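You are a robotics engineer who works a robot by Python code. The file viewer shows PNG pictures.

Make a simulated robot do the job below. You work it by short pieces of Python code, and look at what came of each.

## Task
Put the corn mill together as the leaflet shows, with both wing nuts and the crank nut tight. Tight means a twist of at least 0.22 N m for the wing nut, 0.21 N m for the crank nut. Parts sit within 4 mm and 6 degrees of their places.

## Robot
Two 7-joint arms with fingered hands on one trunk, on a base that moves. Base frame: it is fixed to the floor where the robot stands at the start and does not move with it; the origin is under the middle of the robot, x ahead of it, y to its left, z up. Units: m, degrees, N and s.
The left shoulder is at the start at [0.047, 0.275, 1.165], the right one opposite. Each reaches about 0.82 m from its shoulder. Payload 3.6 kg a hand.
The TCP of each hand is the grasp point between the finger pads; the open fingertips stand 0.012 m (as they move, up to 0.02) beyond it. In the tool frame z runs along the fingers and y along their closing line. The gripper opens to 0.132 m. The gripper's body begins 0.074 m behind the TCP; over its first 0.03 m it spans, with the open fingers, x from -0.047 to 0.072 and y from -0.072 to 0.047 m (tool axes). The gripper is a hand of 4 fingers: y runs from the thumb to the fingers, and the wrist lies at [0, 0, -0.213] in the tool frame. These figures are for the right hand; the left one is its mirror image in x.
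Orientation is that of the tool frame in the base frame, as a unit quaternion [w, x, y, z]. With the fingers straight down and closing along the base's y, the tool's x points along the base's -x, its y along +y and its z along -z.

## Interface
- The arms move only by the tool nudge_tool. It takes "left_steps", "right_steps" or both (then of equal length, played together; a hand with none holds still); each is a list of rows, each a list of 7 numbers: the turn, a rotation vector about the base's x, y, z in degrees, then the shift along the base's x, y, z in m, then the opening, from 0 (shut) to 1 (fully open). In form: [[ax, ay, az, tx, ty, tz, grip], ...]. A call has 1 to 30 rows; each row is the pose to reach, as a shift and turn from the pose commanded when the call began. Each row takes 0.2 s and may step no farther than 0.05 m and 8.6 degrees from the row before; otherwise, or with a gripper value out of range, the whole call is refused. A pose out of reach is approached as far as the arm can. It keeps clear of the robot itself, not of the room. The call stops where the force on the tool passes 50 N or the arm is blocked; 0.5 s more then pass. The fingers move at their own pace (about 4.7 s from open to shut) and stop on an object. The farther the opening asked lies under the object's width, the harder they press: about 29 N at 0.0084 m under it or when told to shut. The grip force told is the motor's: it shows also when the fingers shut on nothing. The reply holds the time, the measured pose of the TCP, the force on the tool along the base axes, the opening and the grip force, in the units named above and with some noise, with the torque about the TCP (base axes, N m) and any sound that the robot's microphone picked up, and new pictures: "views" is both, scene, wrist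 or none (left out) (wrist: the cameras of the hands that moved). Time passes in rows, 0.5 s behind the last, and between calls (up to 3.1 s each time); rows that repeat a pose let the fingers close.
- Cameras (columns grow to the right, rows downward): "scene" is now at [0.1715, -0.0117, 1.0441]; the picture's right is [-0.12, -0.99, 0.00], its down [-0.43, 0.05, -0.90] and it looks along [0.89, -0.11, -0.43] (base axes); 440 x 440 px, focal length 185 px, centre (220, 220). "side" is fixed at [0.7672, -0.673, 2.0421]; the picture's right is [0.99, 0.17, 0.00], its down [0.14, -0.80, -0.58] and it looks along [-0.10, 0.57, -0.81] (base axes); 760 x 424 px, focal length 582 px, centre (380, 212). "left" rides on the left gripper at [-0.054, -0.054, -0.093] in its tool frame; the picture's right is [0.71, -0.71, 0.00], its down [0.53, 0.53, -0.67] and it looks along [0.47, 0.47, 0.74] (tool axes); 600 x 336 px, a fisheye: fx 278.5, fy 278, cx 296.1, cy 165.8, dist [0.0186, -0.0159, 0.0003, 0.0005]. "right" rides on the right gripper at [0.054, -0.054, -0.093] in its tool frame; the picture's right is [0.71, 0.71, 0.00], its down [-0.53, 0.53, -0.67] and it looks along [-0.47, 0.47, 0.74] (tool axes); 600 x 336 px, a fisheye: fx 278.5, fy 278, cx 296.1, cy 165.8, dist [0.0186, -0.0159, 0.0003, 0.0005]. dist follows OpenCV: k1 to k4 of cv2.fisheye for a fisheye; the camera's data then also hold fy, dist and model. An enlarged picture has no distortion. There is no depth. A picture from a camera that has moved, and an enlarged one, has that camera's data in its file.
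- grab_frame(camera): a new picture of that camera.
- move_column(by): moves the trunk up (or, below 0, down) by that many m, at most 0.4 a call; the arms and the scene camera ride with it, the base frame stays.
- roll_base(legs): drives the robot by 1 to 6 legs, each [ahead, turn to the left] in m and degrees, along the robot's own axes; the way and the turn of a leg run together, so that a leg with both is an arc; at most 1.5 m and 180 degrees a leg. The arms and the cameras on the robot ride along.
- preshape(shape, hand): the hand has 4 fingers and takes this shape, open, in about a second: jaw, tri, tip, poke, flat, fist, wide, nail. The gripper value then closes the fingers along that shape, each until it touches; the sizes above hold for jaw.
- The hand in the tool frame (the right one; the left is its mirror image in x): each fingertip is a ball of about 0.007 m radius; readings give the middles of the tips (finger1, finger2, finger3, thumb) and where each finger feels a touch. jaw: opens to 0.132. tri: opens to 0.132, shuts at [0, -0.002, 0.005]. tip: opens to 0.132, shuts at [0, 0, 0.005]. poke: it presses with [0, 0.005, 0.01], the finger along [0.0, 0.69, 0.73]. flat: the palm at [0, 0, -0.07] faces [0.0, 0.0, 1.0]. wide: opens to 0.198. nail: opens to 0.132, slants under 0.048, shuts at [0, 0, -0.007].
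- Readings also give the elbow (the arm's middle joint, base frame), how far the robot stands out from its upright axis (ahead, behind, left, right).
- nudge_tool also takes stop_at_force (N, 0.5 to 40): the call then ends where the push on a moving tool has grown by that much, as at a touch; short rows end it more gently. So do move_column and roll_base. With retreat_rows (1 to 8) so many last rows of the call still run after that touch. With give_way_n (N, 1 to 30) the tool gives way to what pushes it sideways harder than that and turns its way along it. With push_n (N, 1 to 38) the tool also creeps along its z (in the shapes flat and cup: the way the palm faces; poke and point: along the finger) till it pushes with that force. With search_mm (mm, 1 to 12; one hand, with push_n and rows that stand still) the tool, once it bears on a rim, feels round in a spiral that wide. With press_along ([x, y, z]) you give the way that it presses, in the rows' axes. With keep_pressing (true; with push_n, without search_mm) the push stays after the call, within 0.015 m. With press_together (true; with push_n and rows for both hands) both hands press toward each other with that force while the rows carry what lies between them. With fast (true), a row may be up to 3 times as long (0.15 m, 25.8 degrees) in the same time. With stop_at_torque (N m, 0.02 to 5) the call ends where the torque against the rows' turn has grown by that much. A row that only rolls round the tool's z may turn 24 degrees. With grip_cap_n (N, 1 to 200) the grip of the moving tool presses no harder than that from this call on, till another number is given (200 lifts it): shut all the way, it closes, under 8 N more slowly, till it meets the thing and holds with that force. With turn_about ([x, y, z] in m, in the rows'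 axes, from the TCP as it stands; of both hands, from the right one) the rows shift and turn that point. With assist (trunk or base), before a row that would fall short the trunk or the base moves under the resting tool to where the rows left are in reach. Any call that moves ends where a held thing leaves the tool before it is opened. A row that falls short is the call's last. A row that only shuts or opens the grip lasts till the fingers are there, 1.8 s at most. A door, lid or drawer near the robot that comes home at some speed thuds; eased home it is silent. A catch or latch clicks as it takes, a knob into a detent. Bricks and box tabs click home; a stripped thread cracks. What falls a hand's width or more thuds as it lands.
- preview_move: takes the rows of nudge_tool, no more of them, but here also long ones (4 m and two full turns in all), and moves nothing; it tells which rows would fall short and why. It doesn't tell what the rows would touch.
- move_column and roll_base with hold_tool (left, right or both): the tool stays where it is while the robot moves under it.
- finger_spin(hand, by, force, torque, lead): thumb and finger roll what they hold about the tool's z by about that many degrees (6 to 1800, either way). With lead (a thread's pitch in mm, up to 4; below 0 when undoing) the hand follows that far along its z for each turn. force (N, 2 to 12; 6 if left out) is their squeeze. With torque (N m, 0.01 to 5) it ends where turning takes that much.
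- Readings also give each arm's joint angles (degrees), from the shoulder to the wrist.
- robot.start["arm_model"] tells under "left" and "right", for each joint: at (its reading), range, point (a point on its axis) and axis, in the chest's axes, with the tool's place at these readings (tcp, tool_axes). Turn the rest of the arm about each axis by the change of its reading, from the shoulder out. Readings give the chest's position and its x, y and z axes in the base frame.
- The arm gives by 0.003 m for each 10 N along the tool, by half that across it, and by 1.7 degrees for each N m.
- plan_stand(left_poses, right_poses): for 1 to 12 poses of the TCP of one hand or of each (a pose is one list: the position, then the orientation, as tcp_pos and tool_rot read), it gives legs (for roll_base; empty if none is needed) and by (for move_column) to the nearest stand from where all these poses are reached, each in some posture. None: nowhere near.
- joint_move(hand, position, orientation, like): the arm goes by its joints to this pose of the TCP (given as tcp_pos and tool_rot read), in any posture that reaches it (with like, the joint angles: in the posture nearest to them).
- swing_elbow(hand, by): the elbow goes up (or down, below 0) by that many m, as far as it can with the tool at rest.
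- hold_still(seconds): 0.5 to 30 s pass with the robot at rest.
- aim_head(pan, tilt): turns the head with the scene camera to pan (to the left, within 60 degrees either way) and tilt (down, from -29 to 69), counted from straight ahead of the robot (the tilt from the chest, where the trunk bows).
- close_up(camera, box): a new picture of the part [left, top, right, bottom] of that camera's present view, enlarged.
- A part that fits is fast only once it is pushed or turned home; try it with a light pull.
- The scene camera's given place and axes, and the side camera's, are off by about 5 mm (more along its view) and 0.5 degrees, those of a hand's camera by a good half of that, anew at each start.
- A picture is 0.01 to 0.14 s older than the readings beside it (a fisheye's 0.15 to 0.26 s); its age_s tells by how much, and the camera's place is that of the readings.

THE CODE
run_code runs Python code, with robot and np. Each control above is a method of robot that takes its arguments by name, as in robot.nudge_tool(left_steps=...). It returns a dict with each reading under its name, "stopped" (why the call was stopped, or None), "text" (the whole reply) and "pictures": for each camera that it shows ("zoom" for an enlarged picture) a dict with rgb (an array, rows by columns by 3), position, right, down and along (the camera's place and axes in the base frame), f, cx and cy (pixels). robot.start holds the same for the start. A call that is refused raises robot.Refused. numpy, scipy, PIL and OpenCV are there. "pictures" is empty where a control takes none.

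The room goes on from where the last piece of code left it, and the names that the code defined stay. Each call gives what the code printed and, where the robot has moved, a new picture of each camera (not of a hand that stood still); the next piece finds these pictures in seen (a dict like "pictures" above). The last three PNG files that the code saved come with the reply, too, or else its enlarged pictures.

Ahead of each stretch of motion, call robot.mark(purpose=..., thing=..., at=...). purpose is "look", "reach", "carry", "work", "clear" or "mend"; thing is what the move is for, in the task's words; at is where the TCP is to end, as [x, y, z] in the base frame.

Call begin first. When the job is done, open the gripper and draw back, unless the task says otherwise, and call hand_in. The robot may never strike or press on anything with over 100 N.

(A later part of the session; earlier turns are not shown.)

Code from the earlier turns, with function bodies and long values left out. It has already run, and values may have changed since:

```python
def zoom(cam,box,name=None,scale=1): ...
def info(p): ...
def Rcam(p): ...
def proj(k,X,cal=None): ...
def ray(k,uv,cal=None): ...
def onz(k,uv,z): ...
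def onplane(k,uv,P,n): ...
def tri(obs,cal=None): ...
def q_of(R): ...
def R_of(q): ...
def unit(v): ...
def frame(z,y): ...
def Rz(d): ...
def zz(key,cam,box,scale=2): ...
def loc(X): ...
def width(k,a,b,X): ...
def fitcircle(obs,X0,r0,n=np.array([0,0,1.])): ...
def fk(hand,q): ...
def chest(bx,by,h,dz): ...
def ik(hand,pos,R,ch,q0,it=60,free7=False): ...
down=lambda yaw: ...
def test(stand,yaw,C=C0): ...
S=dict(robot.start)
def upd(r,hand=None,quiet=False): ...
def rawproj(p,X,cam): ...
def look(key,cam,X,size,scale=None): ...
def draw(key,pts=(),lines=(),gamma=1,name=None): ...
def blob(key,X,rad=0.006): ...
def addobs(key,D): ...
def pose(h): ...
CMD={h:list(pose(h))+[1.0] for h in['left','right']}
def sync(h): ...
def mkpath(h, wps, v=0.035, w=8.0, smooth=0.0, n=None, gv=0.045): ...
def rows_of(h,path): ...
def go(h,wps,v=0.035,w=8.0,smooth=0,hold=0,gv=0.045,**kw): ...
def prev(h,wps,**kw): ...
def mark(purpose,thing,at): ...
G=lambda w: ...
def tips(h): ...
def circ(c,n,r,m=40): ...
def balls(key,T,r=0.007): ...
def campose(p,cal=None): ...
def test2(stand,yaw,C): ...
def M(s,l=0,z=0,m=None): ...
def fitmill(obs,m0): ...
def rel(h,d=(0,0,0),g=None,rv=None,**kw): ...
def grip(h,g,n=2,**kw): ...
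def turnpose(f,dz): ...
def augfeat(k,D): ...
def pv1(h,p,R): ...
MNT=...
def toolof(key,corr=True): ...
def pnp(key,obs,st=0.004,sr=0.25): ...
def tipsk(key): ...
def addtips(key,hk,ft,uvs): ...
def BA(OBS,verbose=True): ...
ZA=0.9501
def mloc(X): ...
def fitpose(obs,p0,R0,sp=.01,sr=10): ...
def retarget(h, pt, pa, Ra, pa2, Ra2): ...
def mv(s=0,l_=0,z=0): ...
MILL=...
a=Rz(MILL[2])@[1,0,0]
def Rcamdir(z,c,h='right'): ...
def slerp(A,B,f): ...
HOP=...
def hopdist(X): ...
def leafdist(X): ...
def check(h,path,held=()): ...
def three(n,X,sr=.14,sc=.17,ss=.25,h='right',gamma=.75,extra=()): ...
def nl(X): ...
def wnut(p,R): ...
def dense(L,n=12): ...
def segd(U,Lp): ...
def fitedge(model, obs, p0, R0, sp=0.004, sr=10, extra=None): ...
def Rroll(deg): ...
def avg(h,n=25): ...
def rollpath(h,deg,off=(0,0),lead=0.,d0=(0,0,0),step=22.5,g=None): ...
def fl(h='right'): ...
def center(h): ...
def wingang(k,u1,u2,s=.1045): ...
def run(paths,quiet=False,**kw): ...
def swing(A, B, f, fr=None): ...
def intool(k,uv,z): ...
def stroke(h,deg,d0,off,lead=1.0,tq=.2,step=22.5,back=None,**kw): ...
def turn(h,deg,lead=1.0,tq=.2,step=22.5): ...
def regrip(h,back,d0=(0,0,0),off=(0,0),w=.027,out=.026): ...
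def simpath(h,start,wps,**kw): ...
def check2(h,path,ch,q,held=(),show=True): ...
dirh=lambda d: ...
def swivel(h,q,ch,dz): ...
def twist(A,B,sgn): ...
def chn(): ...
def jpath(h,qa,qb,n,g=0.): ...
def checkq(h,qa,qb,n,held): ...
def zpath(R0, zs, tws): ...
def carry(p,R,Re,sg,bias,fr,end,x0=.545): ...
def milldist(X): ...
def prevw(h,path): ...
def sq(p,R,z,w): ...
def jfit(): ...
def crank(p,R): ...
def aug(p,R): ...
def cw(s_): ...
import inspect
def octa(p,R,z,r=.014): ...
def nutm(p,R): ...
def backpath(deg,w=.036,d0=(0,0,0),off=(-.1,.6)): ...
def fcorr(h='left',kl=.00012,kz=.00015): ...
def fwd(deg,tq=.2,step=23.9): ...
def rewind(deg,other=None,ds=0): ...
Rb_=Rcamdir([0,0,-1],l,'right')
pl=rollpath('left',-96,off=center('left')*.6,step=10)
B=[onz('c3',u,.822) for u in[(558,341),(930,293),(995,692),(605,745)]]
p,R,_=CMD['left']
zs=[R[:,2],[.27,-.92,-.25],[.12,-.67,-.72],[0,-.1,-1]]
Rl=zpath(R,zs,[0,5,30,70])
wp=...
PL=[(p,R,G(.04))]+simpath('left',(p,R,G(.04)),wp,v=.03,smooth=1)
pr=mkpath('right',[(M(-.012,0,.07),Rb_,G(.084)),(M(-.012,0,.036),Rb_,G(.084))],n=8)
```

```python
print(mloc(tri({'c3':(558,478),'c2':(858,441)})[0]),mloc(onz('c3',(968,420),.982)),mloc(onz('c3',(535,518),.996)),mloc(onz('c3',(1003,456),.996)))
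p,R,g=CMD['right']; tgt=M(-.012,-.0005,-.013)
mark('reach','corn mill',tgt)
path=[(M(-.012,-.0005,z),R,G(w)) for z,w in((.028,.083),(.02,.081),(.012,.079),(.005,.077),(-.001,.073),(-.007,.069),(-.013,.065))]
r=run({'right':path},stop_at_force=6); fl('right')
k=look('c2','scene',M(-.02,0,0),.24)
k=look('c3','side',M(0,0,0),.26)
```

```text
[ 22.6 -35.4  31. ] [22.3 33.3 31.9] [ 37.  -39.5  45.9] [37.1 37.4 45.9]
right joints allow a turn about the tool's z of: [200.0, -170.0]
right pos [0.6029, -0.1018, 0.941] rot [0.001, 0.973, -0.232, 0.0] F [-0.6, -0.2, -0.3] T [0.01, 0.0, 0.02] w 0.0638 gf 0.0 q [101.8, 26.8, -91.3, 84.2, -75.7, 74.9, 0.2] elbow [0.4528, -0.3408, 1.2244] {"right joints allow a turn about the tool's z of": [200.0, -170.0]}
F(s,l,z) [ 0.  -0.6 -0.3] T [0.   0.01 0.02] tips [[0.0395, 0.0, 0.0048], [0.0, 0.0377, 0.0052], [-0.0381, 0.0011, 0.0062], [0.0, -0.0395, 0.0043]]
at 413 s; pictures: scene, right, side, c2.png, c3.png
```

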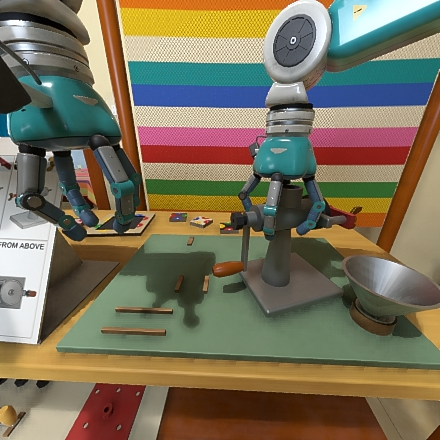

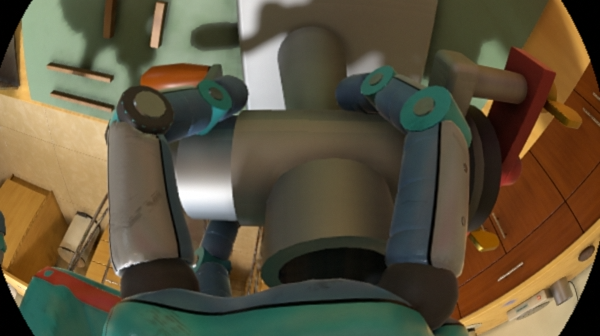

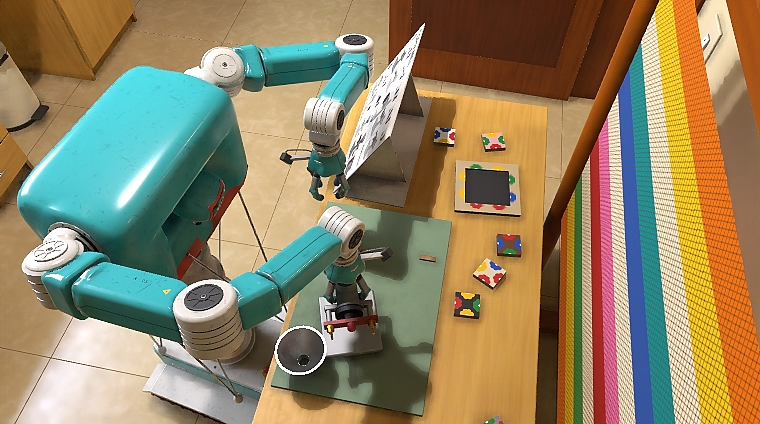

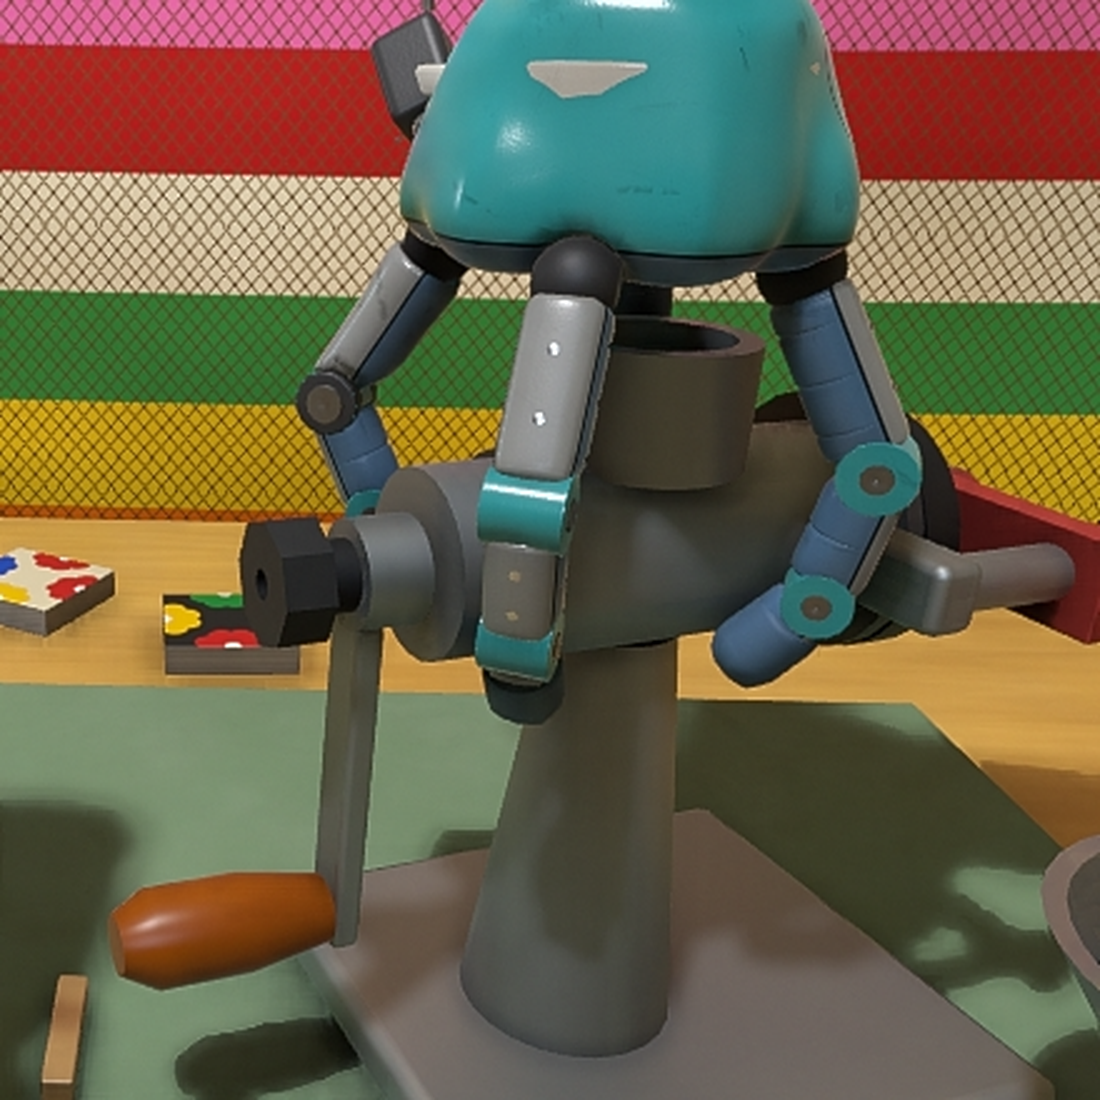

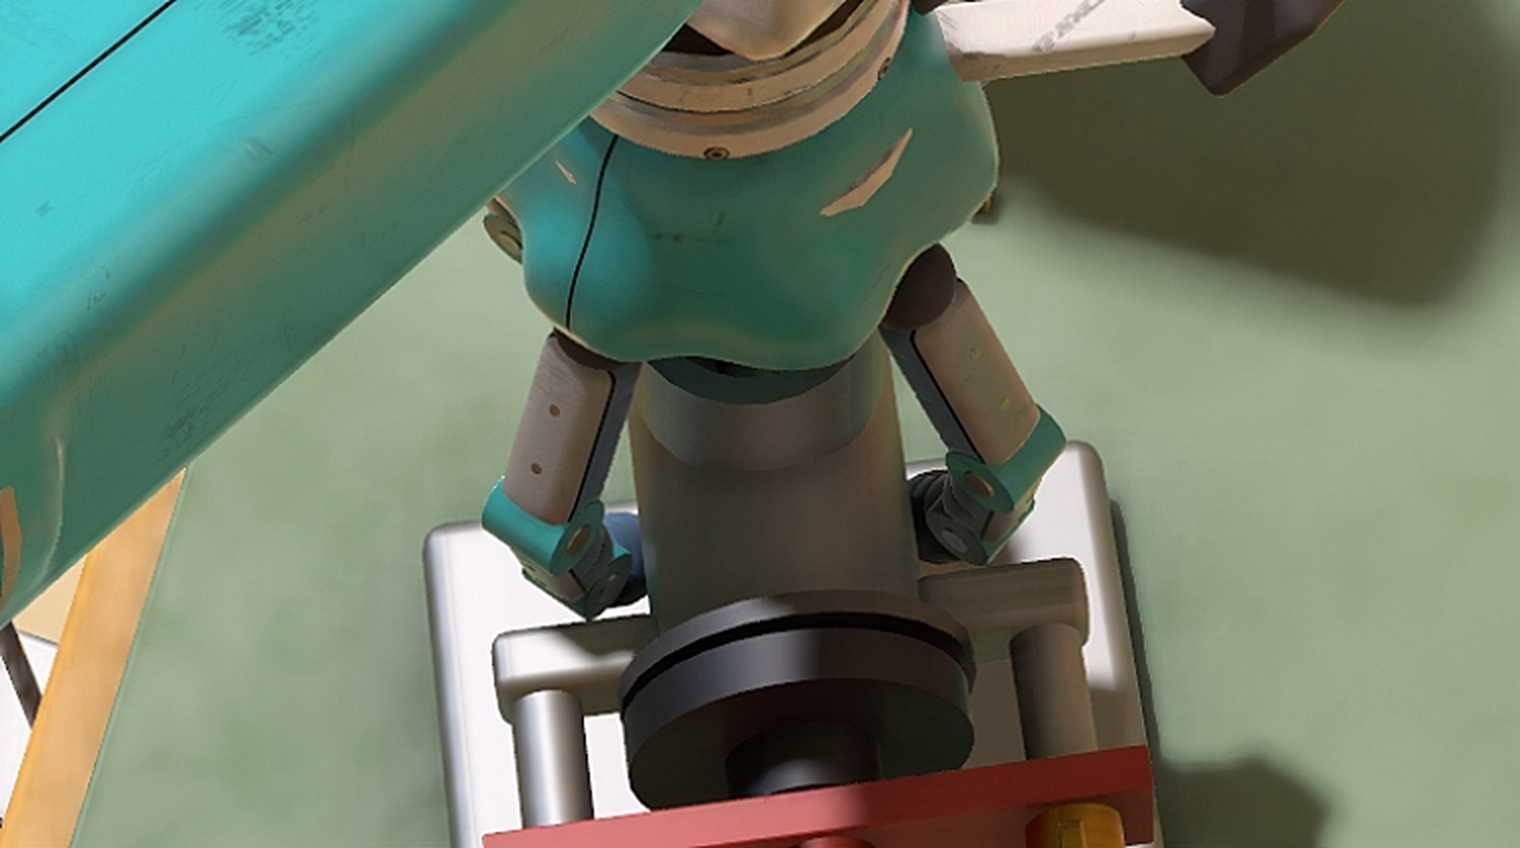

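```python
p,R,g=CMD['right']
r=run({'right':[(p+mv(5,0.5,0),R,G(.061)),(p+mv(5,0.5,0),R,0),(p+mv(5,0.5,0),R,0)]}); fl('right')
PH0=CMD['right'][0].copy(); F0=S['right_ft_force'][2]
mark('carry','corn mill',M(-.007,0,-.013,m=[.587,-.098,2.8]))
p,R,g=CMD['right']
r=run({'right':[(p+[0,0,z/1000],R,0) for z in(2,4,6,8,9)]},stop_at_force=float(np.clip(29+F0,5,35))); fl('right')
k=look('c2','scene',M(0,0,-.05),.32)
```

```text
right joints allow a turn about the tool's z of: [200.0, -170.0]
right pos [0.605, -0.1061, 0.9324] rot [0.007, 0.972, -0.235, 0.002] F [3.6, 2.3, -8.6] T [-0.45, -0.12, -0.24] w 0.047 gf 28.5 q [101.4, 26.7, -92.0, 84.0, -76.2, 74.7, 0.5] elbow [0.4525, -0.3408, 1.2184] {'right_mean force': [2.4, 3.26, -8.25], 'right_touch': [[0.0203, 0.0021, 0.0026], [0.0006, 0.023, -0.0009], [-0.0238, -0.0015, -0.0035], [-0.0019, -0.0308, -0.0097]], "right joints allow a turn about the tool's z of": [200.0, -170.0]}
F(s,l,z) [-1.1  4.1 -8.6] T [-0.02 -0.47 -0.24] tips [[0.0225, 0.0007, 0.0013], [0.0003, 0.0228, 0.0028], [-0.0224, -0.0011, 0.0022], [0.0002, -0.0257, 0.0023]]
right joints allow a turn about the tool's z of: [200.0, -170.0]
right pos [0.6037, -0.1085, 0.934] rot [0.008, 0.973, -0.232, 0.0] F [2.7, 3.8, -23.5] T [-0.24, -0.18, 0.02] w 0.0459 gf 28.9 q [101.5, 27.2, -91.9, 84.7, -76.1, 74.9, 0.3] elbow [0.4482, -0.3413, 1.2243] {'right_touch': [[0.0214, 0.0013, 0.0006], [0.0014, 0.0237, -0.0021], [-0.0241, -0.002, -0.0031], [-0.0021, -0.03, -0.0106]], "right joints allow a turn about the tool's z of": [200.0, -170.0]}
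F(s,l,z) [ -2.8   3.7 -23.5] T [ 0.1  -0.28  0.02] tips [[0.0217, -0.0002, 0.0017], [0.0003, 0.0228, 0.0028], [-0.0222, 0.0004, 0.0022], [0.0001, -0.0265, 0.003]]
at 416 s; pictures: scene, right, side, c2.png
```

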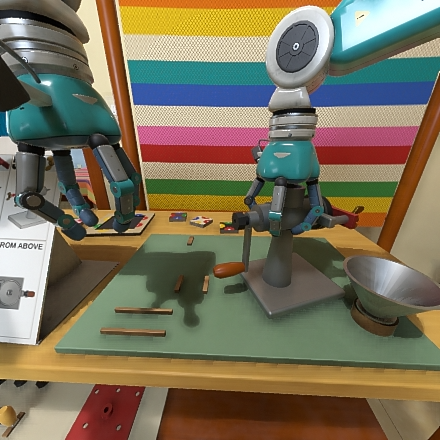

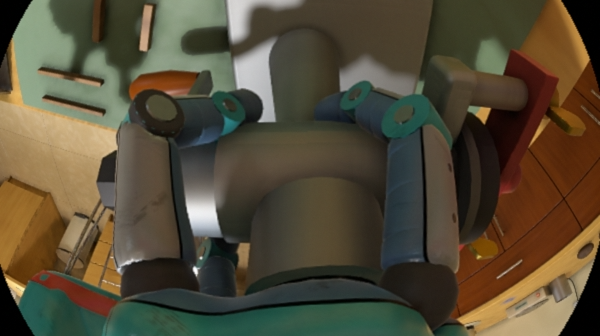

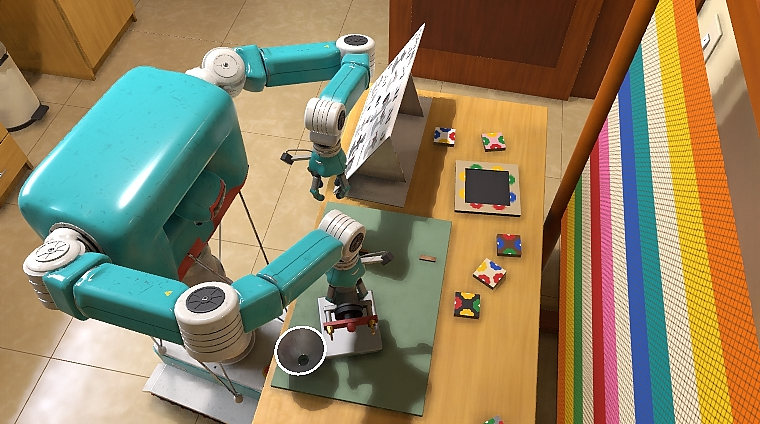

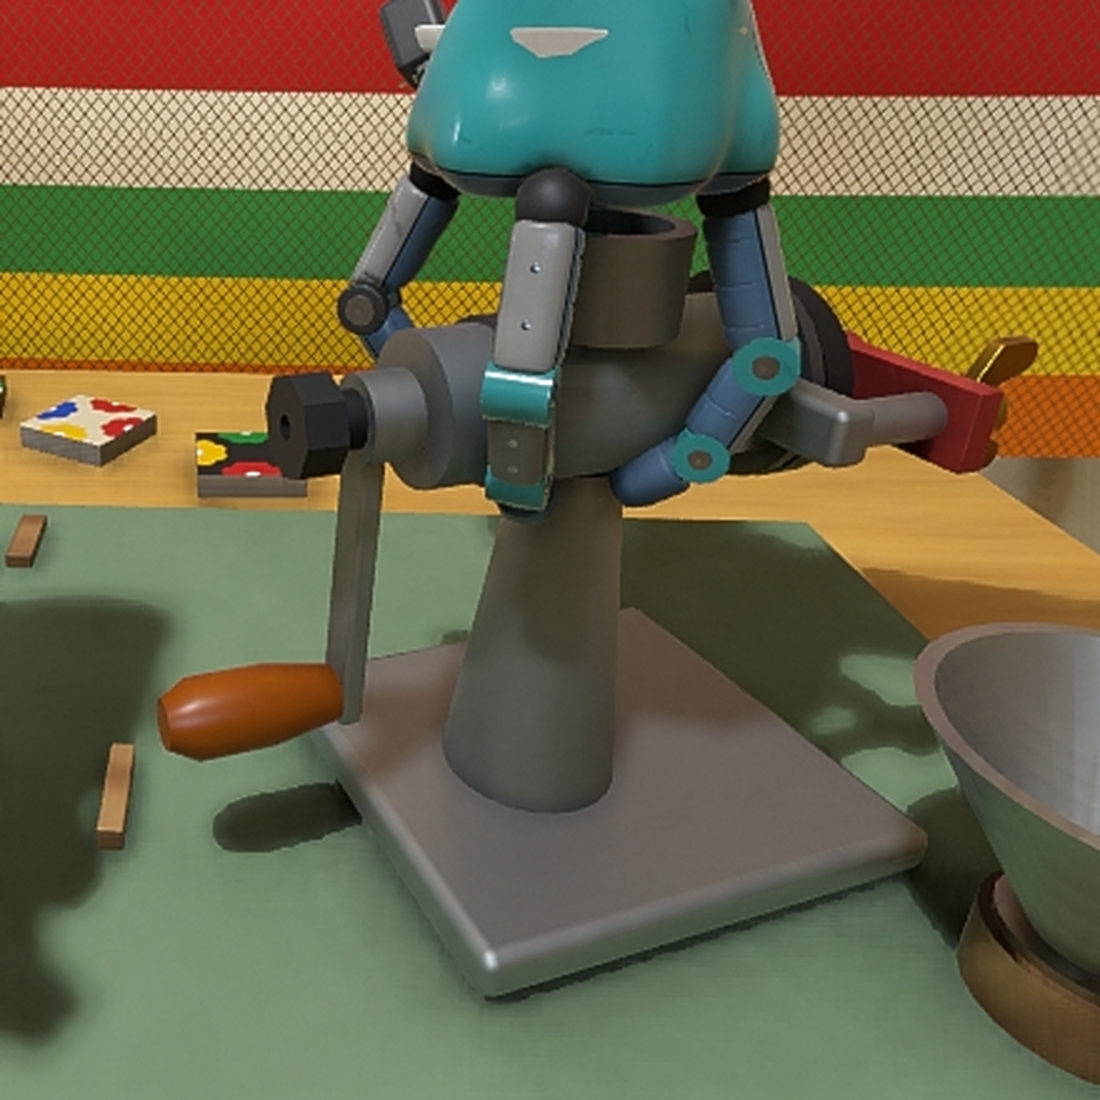

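```python
p,R,g=CMD['right']; loc=mloc(p)/1000; path=[]
for i,t in enumerate(np.linspace(0,1,16)):
    m=np.array(MILL)*(1-t)+np.array([.589,-.099,4.])*t
    path.append((M(loc[0],loc[1],loc[2]+.002,m=m),Rz(m[2]-MILL[2])@R,0))
if prevw('right',path):
    r=run({'right':path},stop_at_torque=2.3); fl('right')
k=look('c2','scene',M(0,0,-.05),.32)
k=look('c3','side',M(0,0,-.08),.5)
```

```text
every row is in reach
right joints allow a turn about the tool's z of: [280.0, -100.0]
right pos [0.5836, -0.1021, 0.9383] rot [0.001, 0.911, 0.412, -0.003] F [0.9, -2.2, -30.3] T [0.06, -0.2, -0.28] w 0.045 gf 29.6 q [98.9, 28.8, -87.2, 90.5, -79.9, 77.5, -70.1] elbow [0.4481, -0.355, 1.2125] {'right_touch': [[0.0207, 0.0019, 0.0], [0.0023, 0.0261, -0.0022], [-0.024, -0.0023, -0.0024], [-0.0027, -0.0296, -0.0094]], "right joints allow a turn about the tool's z of": [280.0, -100.0]}
F(s,l,z) [  2.4   0.2 -30.3] T [ 0.21 -0.   -0.28] tips [[0.0217, 0.0007, 0.0021], [0.0005, 0.0233, 0.0035], [-0.0222, 0.0004, 0.0022], [0.0001, -0.0265, 0.003]]
at 420 s; pictures: scene, right, side, c2.png, c3.png
```

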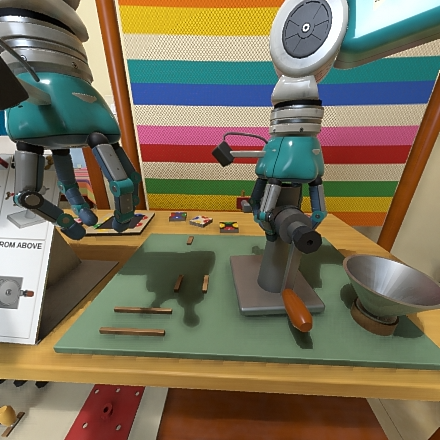

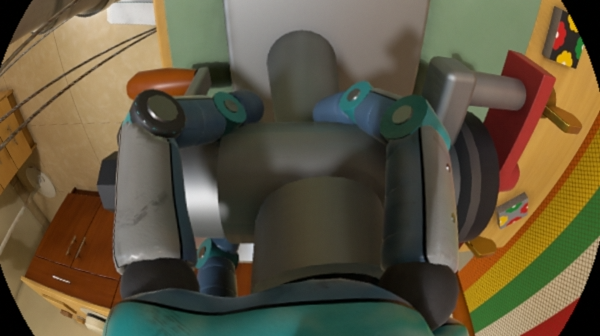

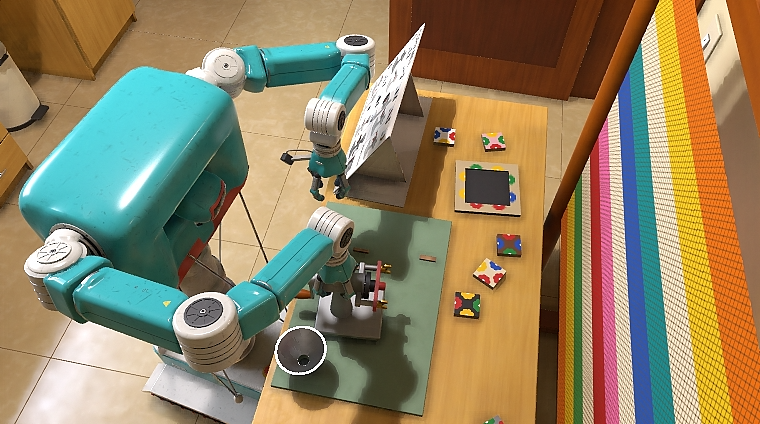

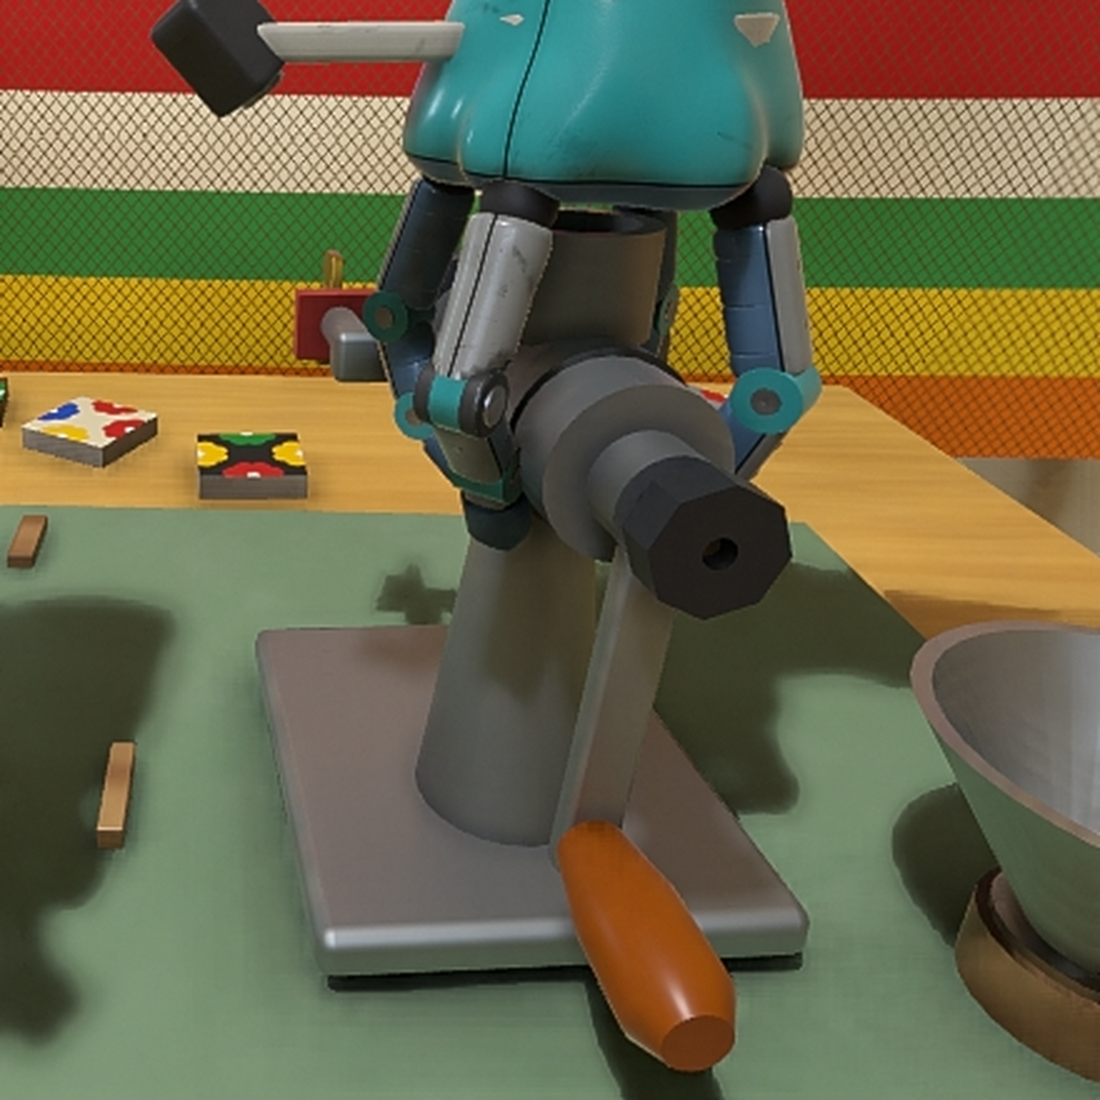

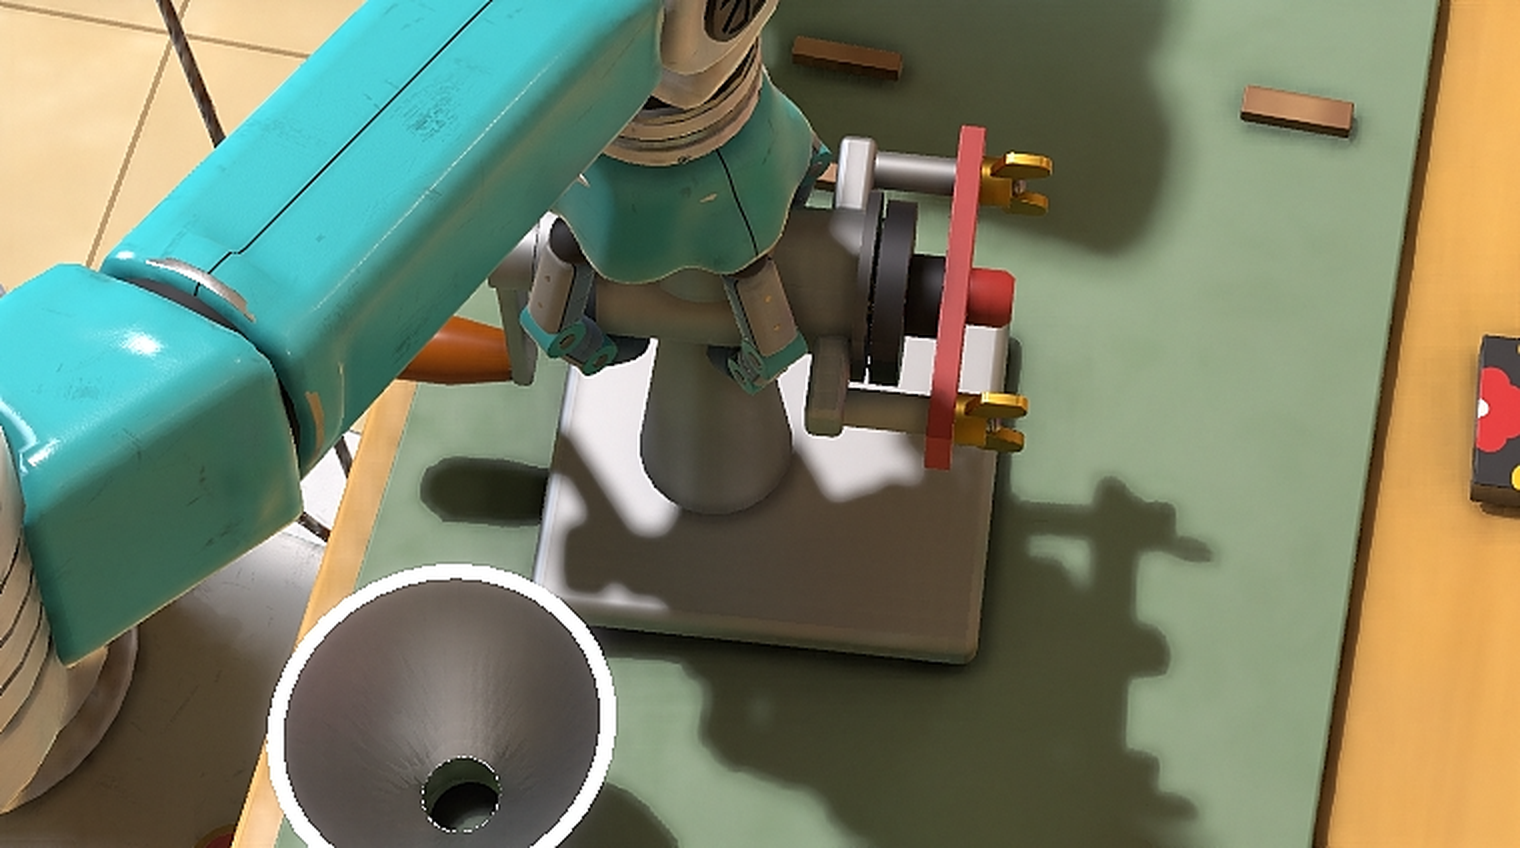

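```python
p,R,g=CMD['right']; R2=Rz(-1)@R
r=run({'right':[(p-[0,0,z/1000],R2 if z>5 else R,0) for z in(3,6,9,11.5)]},quiet=True); fl('right')
mark('clear','corn mill',p+[0,0,.08])
p,R,g=CMD['right']
r=run({'right':[(p,R,G(.064))]}); fl('right')
k=look('c2','scene',np.array([.587,-.098,.93]),.25)
k=look('c3','side',np.array([.6,-.098,.93]),.3)
```

```text
F(s,l,z) [ -0.2  -8.1 -14.2] T [ 0.58 -0.2  -0.18] tips [[0.0217, 0.0007, 0.0021], [-0.0003, 0.0229, 0.0019], [-0.0222, 0.0004, 0.0022], [0.0001, -0.0265, 0.003]]
right joints allow a turn about the tool's z of: [270.0, -100.0]
right pos [0.5785, -0.1007, 0.9351] rot [0.003, 0.913, 0.407, 0.014] F [-3.0, -0.8, 0.1] T [0.03, -0.04, 0.06] w 0.0646 gf 0.0 q [98.7, 29.2, -87.5, 92.6, -82.0, 75.9, -67.6] elbow [0.4469, -0.3574, 1.2099] {'right_mean force': [-2.85, -0.92, -3.57], 'right_touch': [[0.0575, 0.0049, -0.0242], None, None, None], "right joints allow a turn about the tool's z of": [270.0, -100.0]}
F(s,l,z) [-0.2 -3.1  0.1] T [0.05 0.02 0.06] tips [[0.0386, -0.0003, 0.005], [0.0004, 0.0405, 0.0048], [-0.0385, 0.0008, 0.0056], [0.0008, -0.0387, 0.0053]]
at 423 s; pictures: scene, right, side, c2.png, c3.png
```

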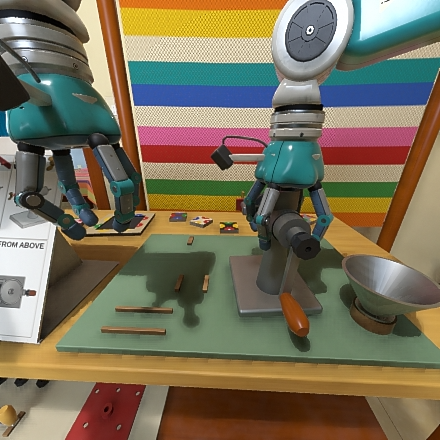

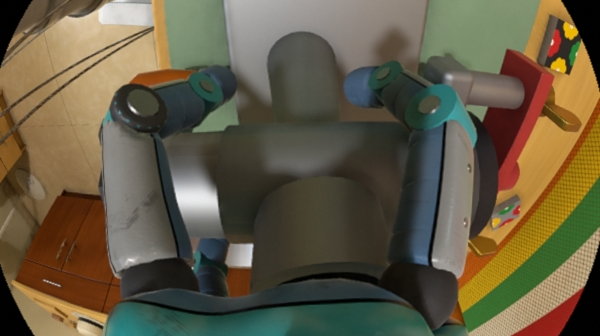

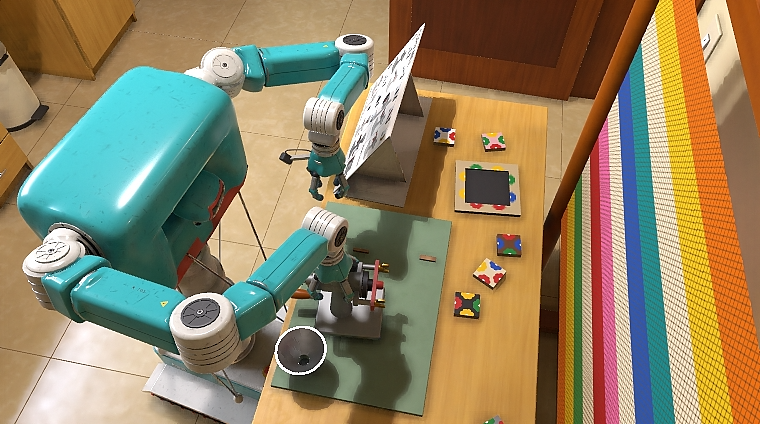

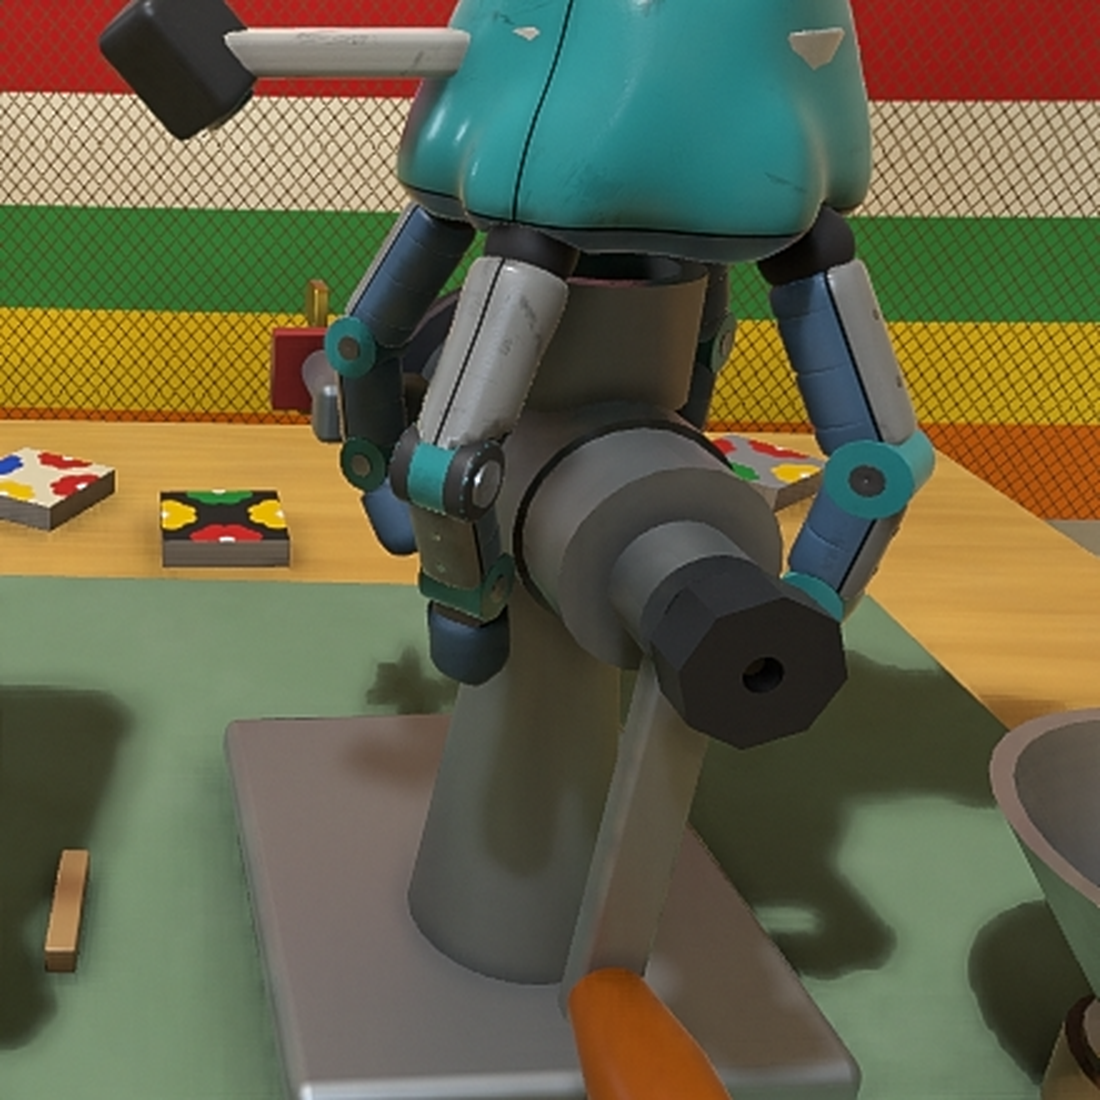

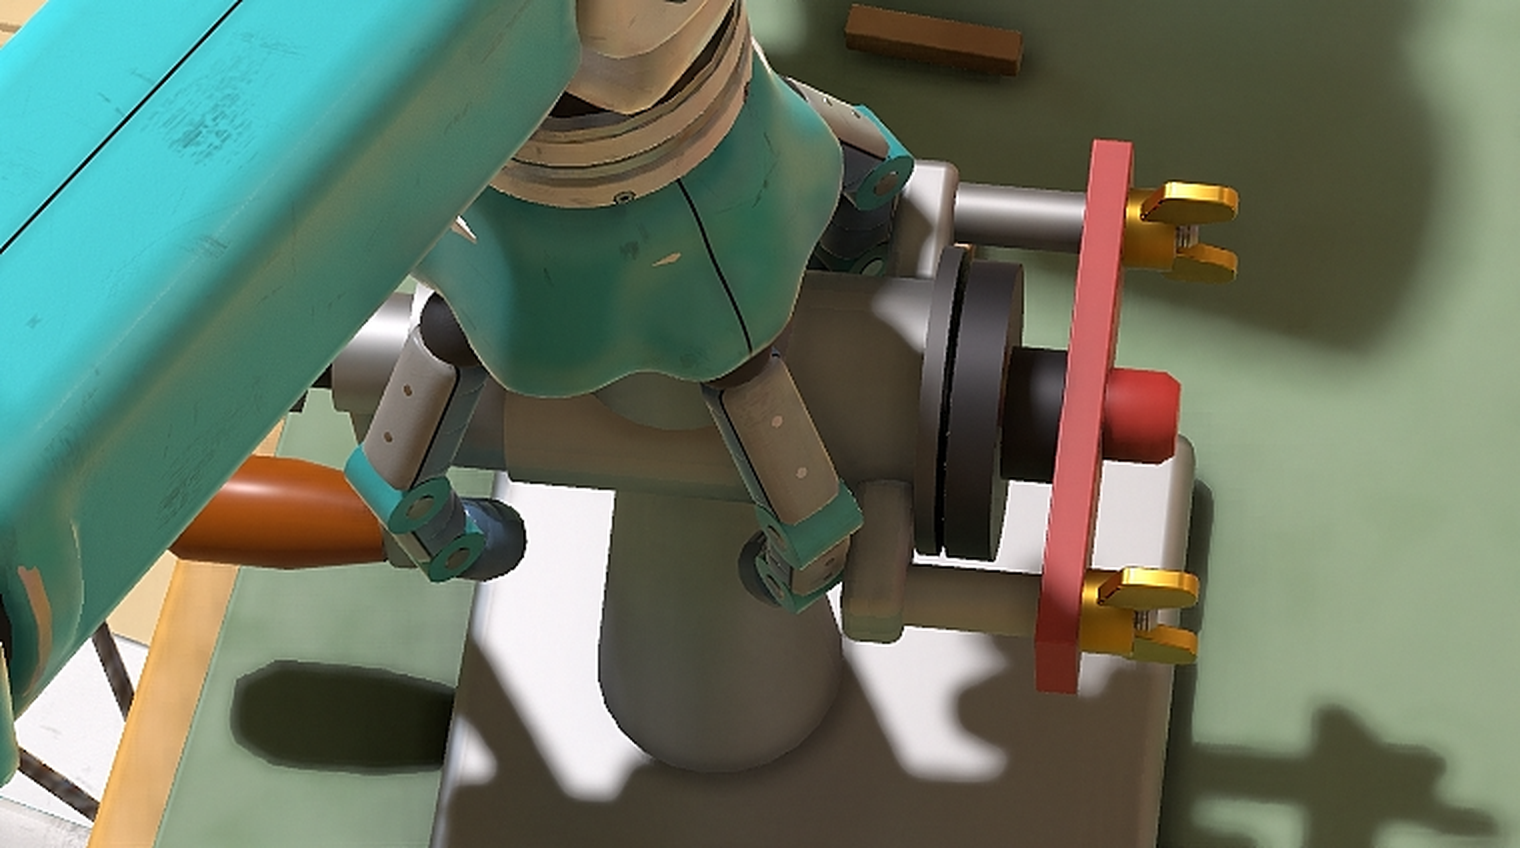

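```python
A_=onz('c3',(1113,141),ZA+.011); B_=onz('c3',(1058,640),ZA+.011); print(A_,B_,np.linalg.norm(A_-B_),np.degrees(np.arctan2(*(A_-B_)[1::-1]))-90)
E1=onz('c3',(955,207),ZA); E2=onz('c3',(905,594),ZA); print(E1,E2,(E1+E2)/2)
P1=onz('c3',(1087,222),ZA); P2=onz('c3',(1040,606),ZA); print(P1,P2,(P1+P2)/2)
print('tips',onz('c3',(487,540),.930),onz('c3',(778,566),.930))
print(CMD['right'][0],HOP)
k=look('c2','scene',np.array([HOP[0],HOP[1],.86]),.16)
k=look('c3','side',np.array([HOP[0],HOP[1],.87]),.24)
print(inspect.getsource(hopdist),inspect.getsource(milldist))
```

```text
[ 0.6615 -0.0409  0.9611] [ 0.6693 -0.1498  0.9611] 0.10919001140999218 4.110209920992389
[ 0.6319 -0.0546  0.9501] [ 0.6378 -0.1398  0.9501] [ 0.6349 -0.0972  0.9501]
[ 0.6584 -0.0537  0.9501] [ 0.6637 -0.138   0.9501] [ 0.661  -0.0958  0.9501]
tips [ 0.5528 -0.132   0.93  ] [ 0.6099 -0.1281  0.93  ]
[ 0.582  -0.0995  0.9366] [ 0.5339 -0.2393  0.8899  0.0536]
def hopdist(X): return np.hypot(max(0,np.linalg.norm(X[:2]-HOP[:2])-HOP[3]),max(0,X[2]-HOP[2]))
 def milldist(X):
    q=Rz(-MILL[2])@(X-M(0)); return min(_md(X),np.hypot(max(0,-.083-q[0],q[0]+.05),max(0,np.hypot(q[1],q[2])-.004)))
at 423 s; pictures: c2.png, c3.png
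```

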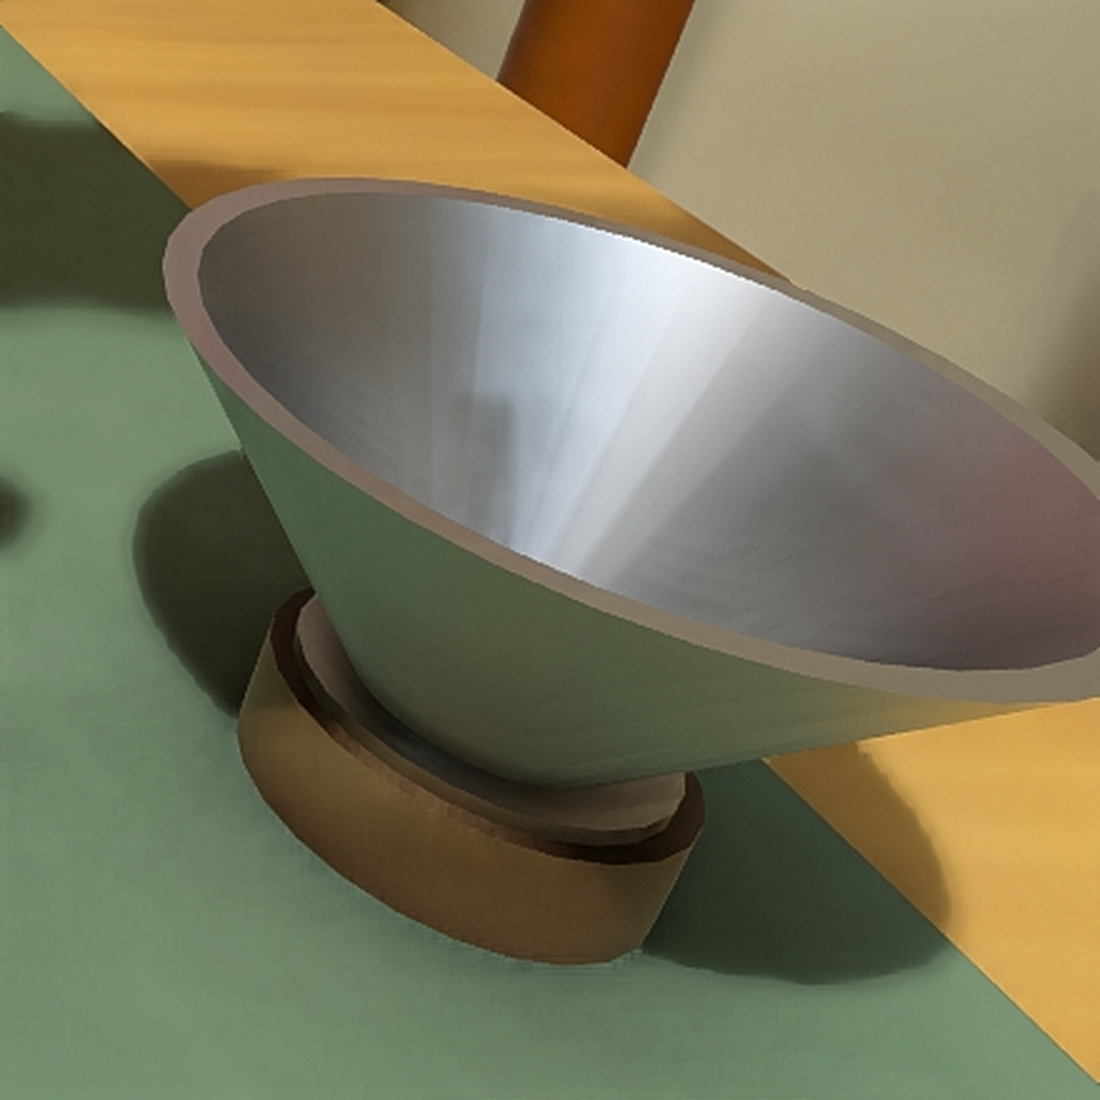

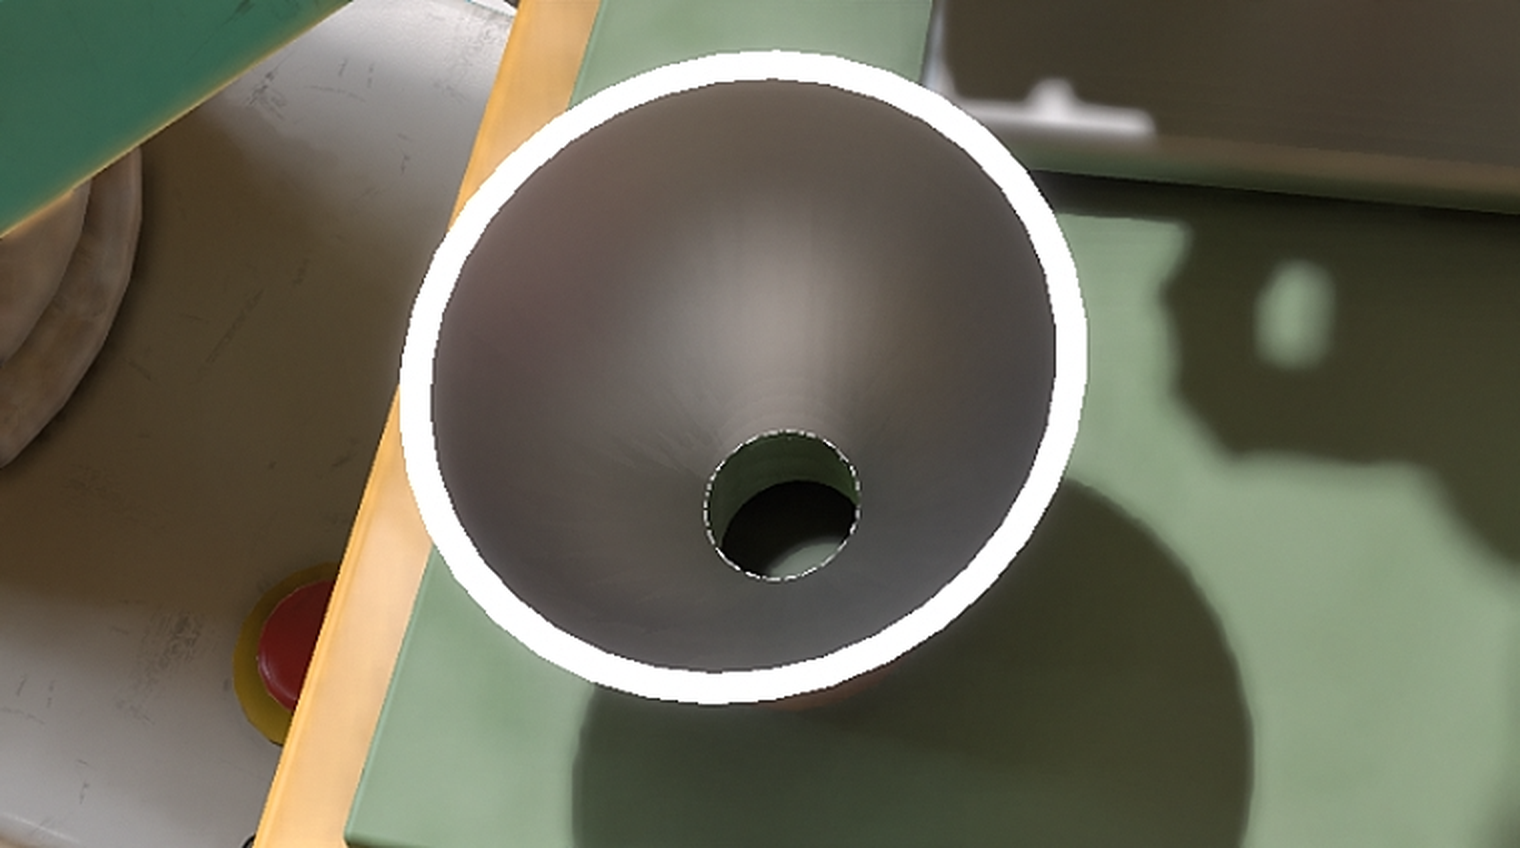

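```python
MILL=[.5869,-.1009,3.9]; a=Rz(MILL[2])@np.array([1.,0,0]); l=Rz(MILL[2])@np.array([0,1.,0])
p,R,g=CMD['right']; b=p+mv(-6,1,0)
out=[(p+mv(-5,1,2),R,G(.065))]+[(b+[0,0,z+.013],R,G(w)) for z,w in((-.005,.070),(.002,.076),(.012,.081),(.03,.086))]
Rh=Rcamdir([0,0,-1],dirh(20),'right'); ph=np.array([HOP[0],HOP[1],.891])
wp=[(b+[0,-.005,.088],R,G(.096)),(np.array([.545,-.215,1.015]),Rcamdir([0,0,-1],dirh(45),'right'),1.0),(ph+[0,0,.025],Rh,1.0)]
path=out+simpath('right',out[-1],wp,v=.03,smooth=1)
check2('right',path[6:],chn(),np.array(S['right_joint angles'])); print([np.round(x[0],3).tolist() for x in path[4:]])
if prevw('right',path):
    mark('reach','hopper',ph)
    r=run({'right':path}); print(S['right_fingertips'])
k=look('c2','scene',np.array([HOP[0],HOP[1]+.02,.89]),.22)
k=look('c3','side',np.array([HOP[0],HOP[1],.89]),.3)
k=look('c1','right',np.array([HOP[0],HOP[1],.89]),.2)
```

```text
11 rows err 0.0001 {('hand', 'mill'): (0.018, 0), ('hand', 'hop'): (0.021, 10)} 
   q end [ 97.  53. -96. 112. -83.  69.  -1.] min [ 97.  34. -96.  92. -83.  69. -69.] max [105.  53. -82. 112. -72.  84.  -1.] elbow [ 0.39 -0.47  1.23]
[[0.576, -0.099, 0.98], [0.576, -0.102, 1.003], [0.574, -0.11, 1.019], [0.57, -0.124, 1.023], [0.566, -0.141, 1.021], [0.561, -0.158, 1.02], [0.556, -0.175, 1.018], [0.551, -0.192, 1.017], [0.547, -0.208, 1.011], [0.543, -0.219, 0.995], [0.54, -0.226, 0.97], [0.537, -0.233, 0.943], [0.534, -0.239, 0.916]]
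    every row is in reach
right joints allow a turn about the tool's z of: [200.0, -170.0]
right pos [0.5322, -0.2395, 0.918] rot [0.001, 0.976, -0.216, 0.0] F [0.4, -0.3, -0.4] T [-0.03, 0.01, -0.02] w 0.1319 gf 0.0 q [96.7, 53.4, -95.3, 111.9, -82.8, 69.7, -1.2] elbow [0.3867, -0.471, 1.229] {"right joints allow a turn about the tool's z of": [200.0, -170.0]}
[[0.0728, -0.0004, 0.0058], [-0.0002, 0.0724, 0.0047], [-0.0735, 0.0, 0.0057], [0.0, -0.0737, 0.0051]]
at 427 s; pictures: scene, right, side, c2.png, c3.png, c1.png
```

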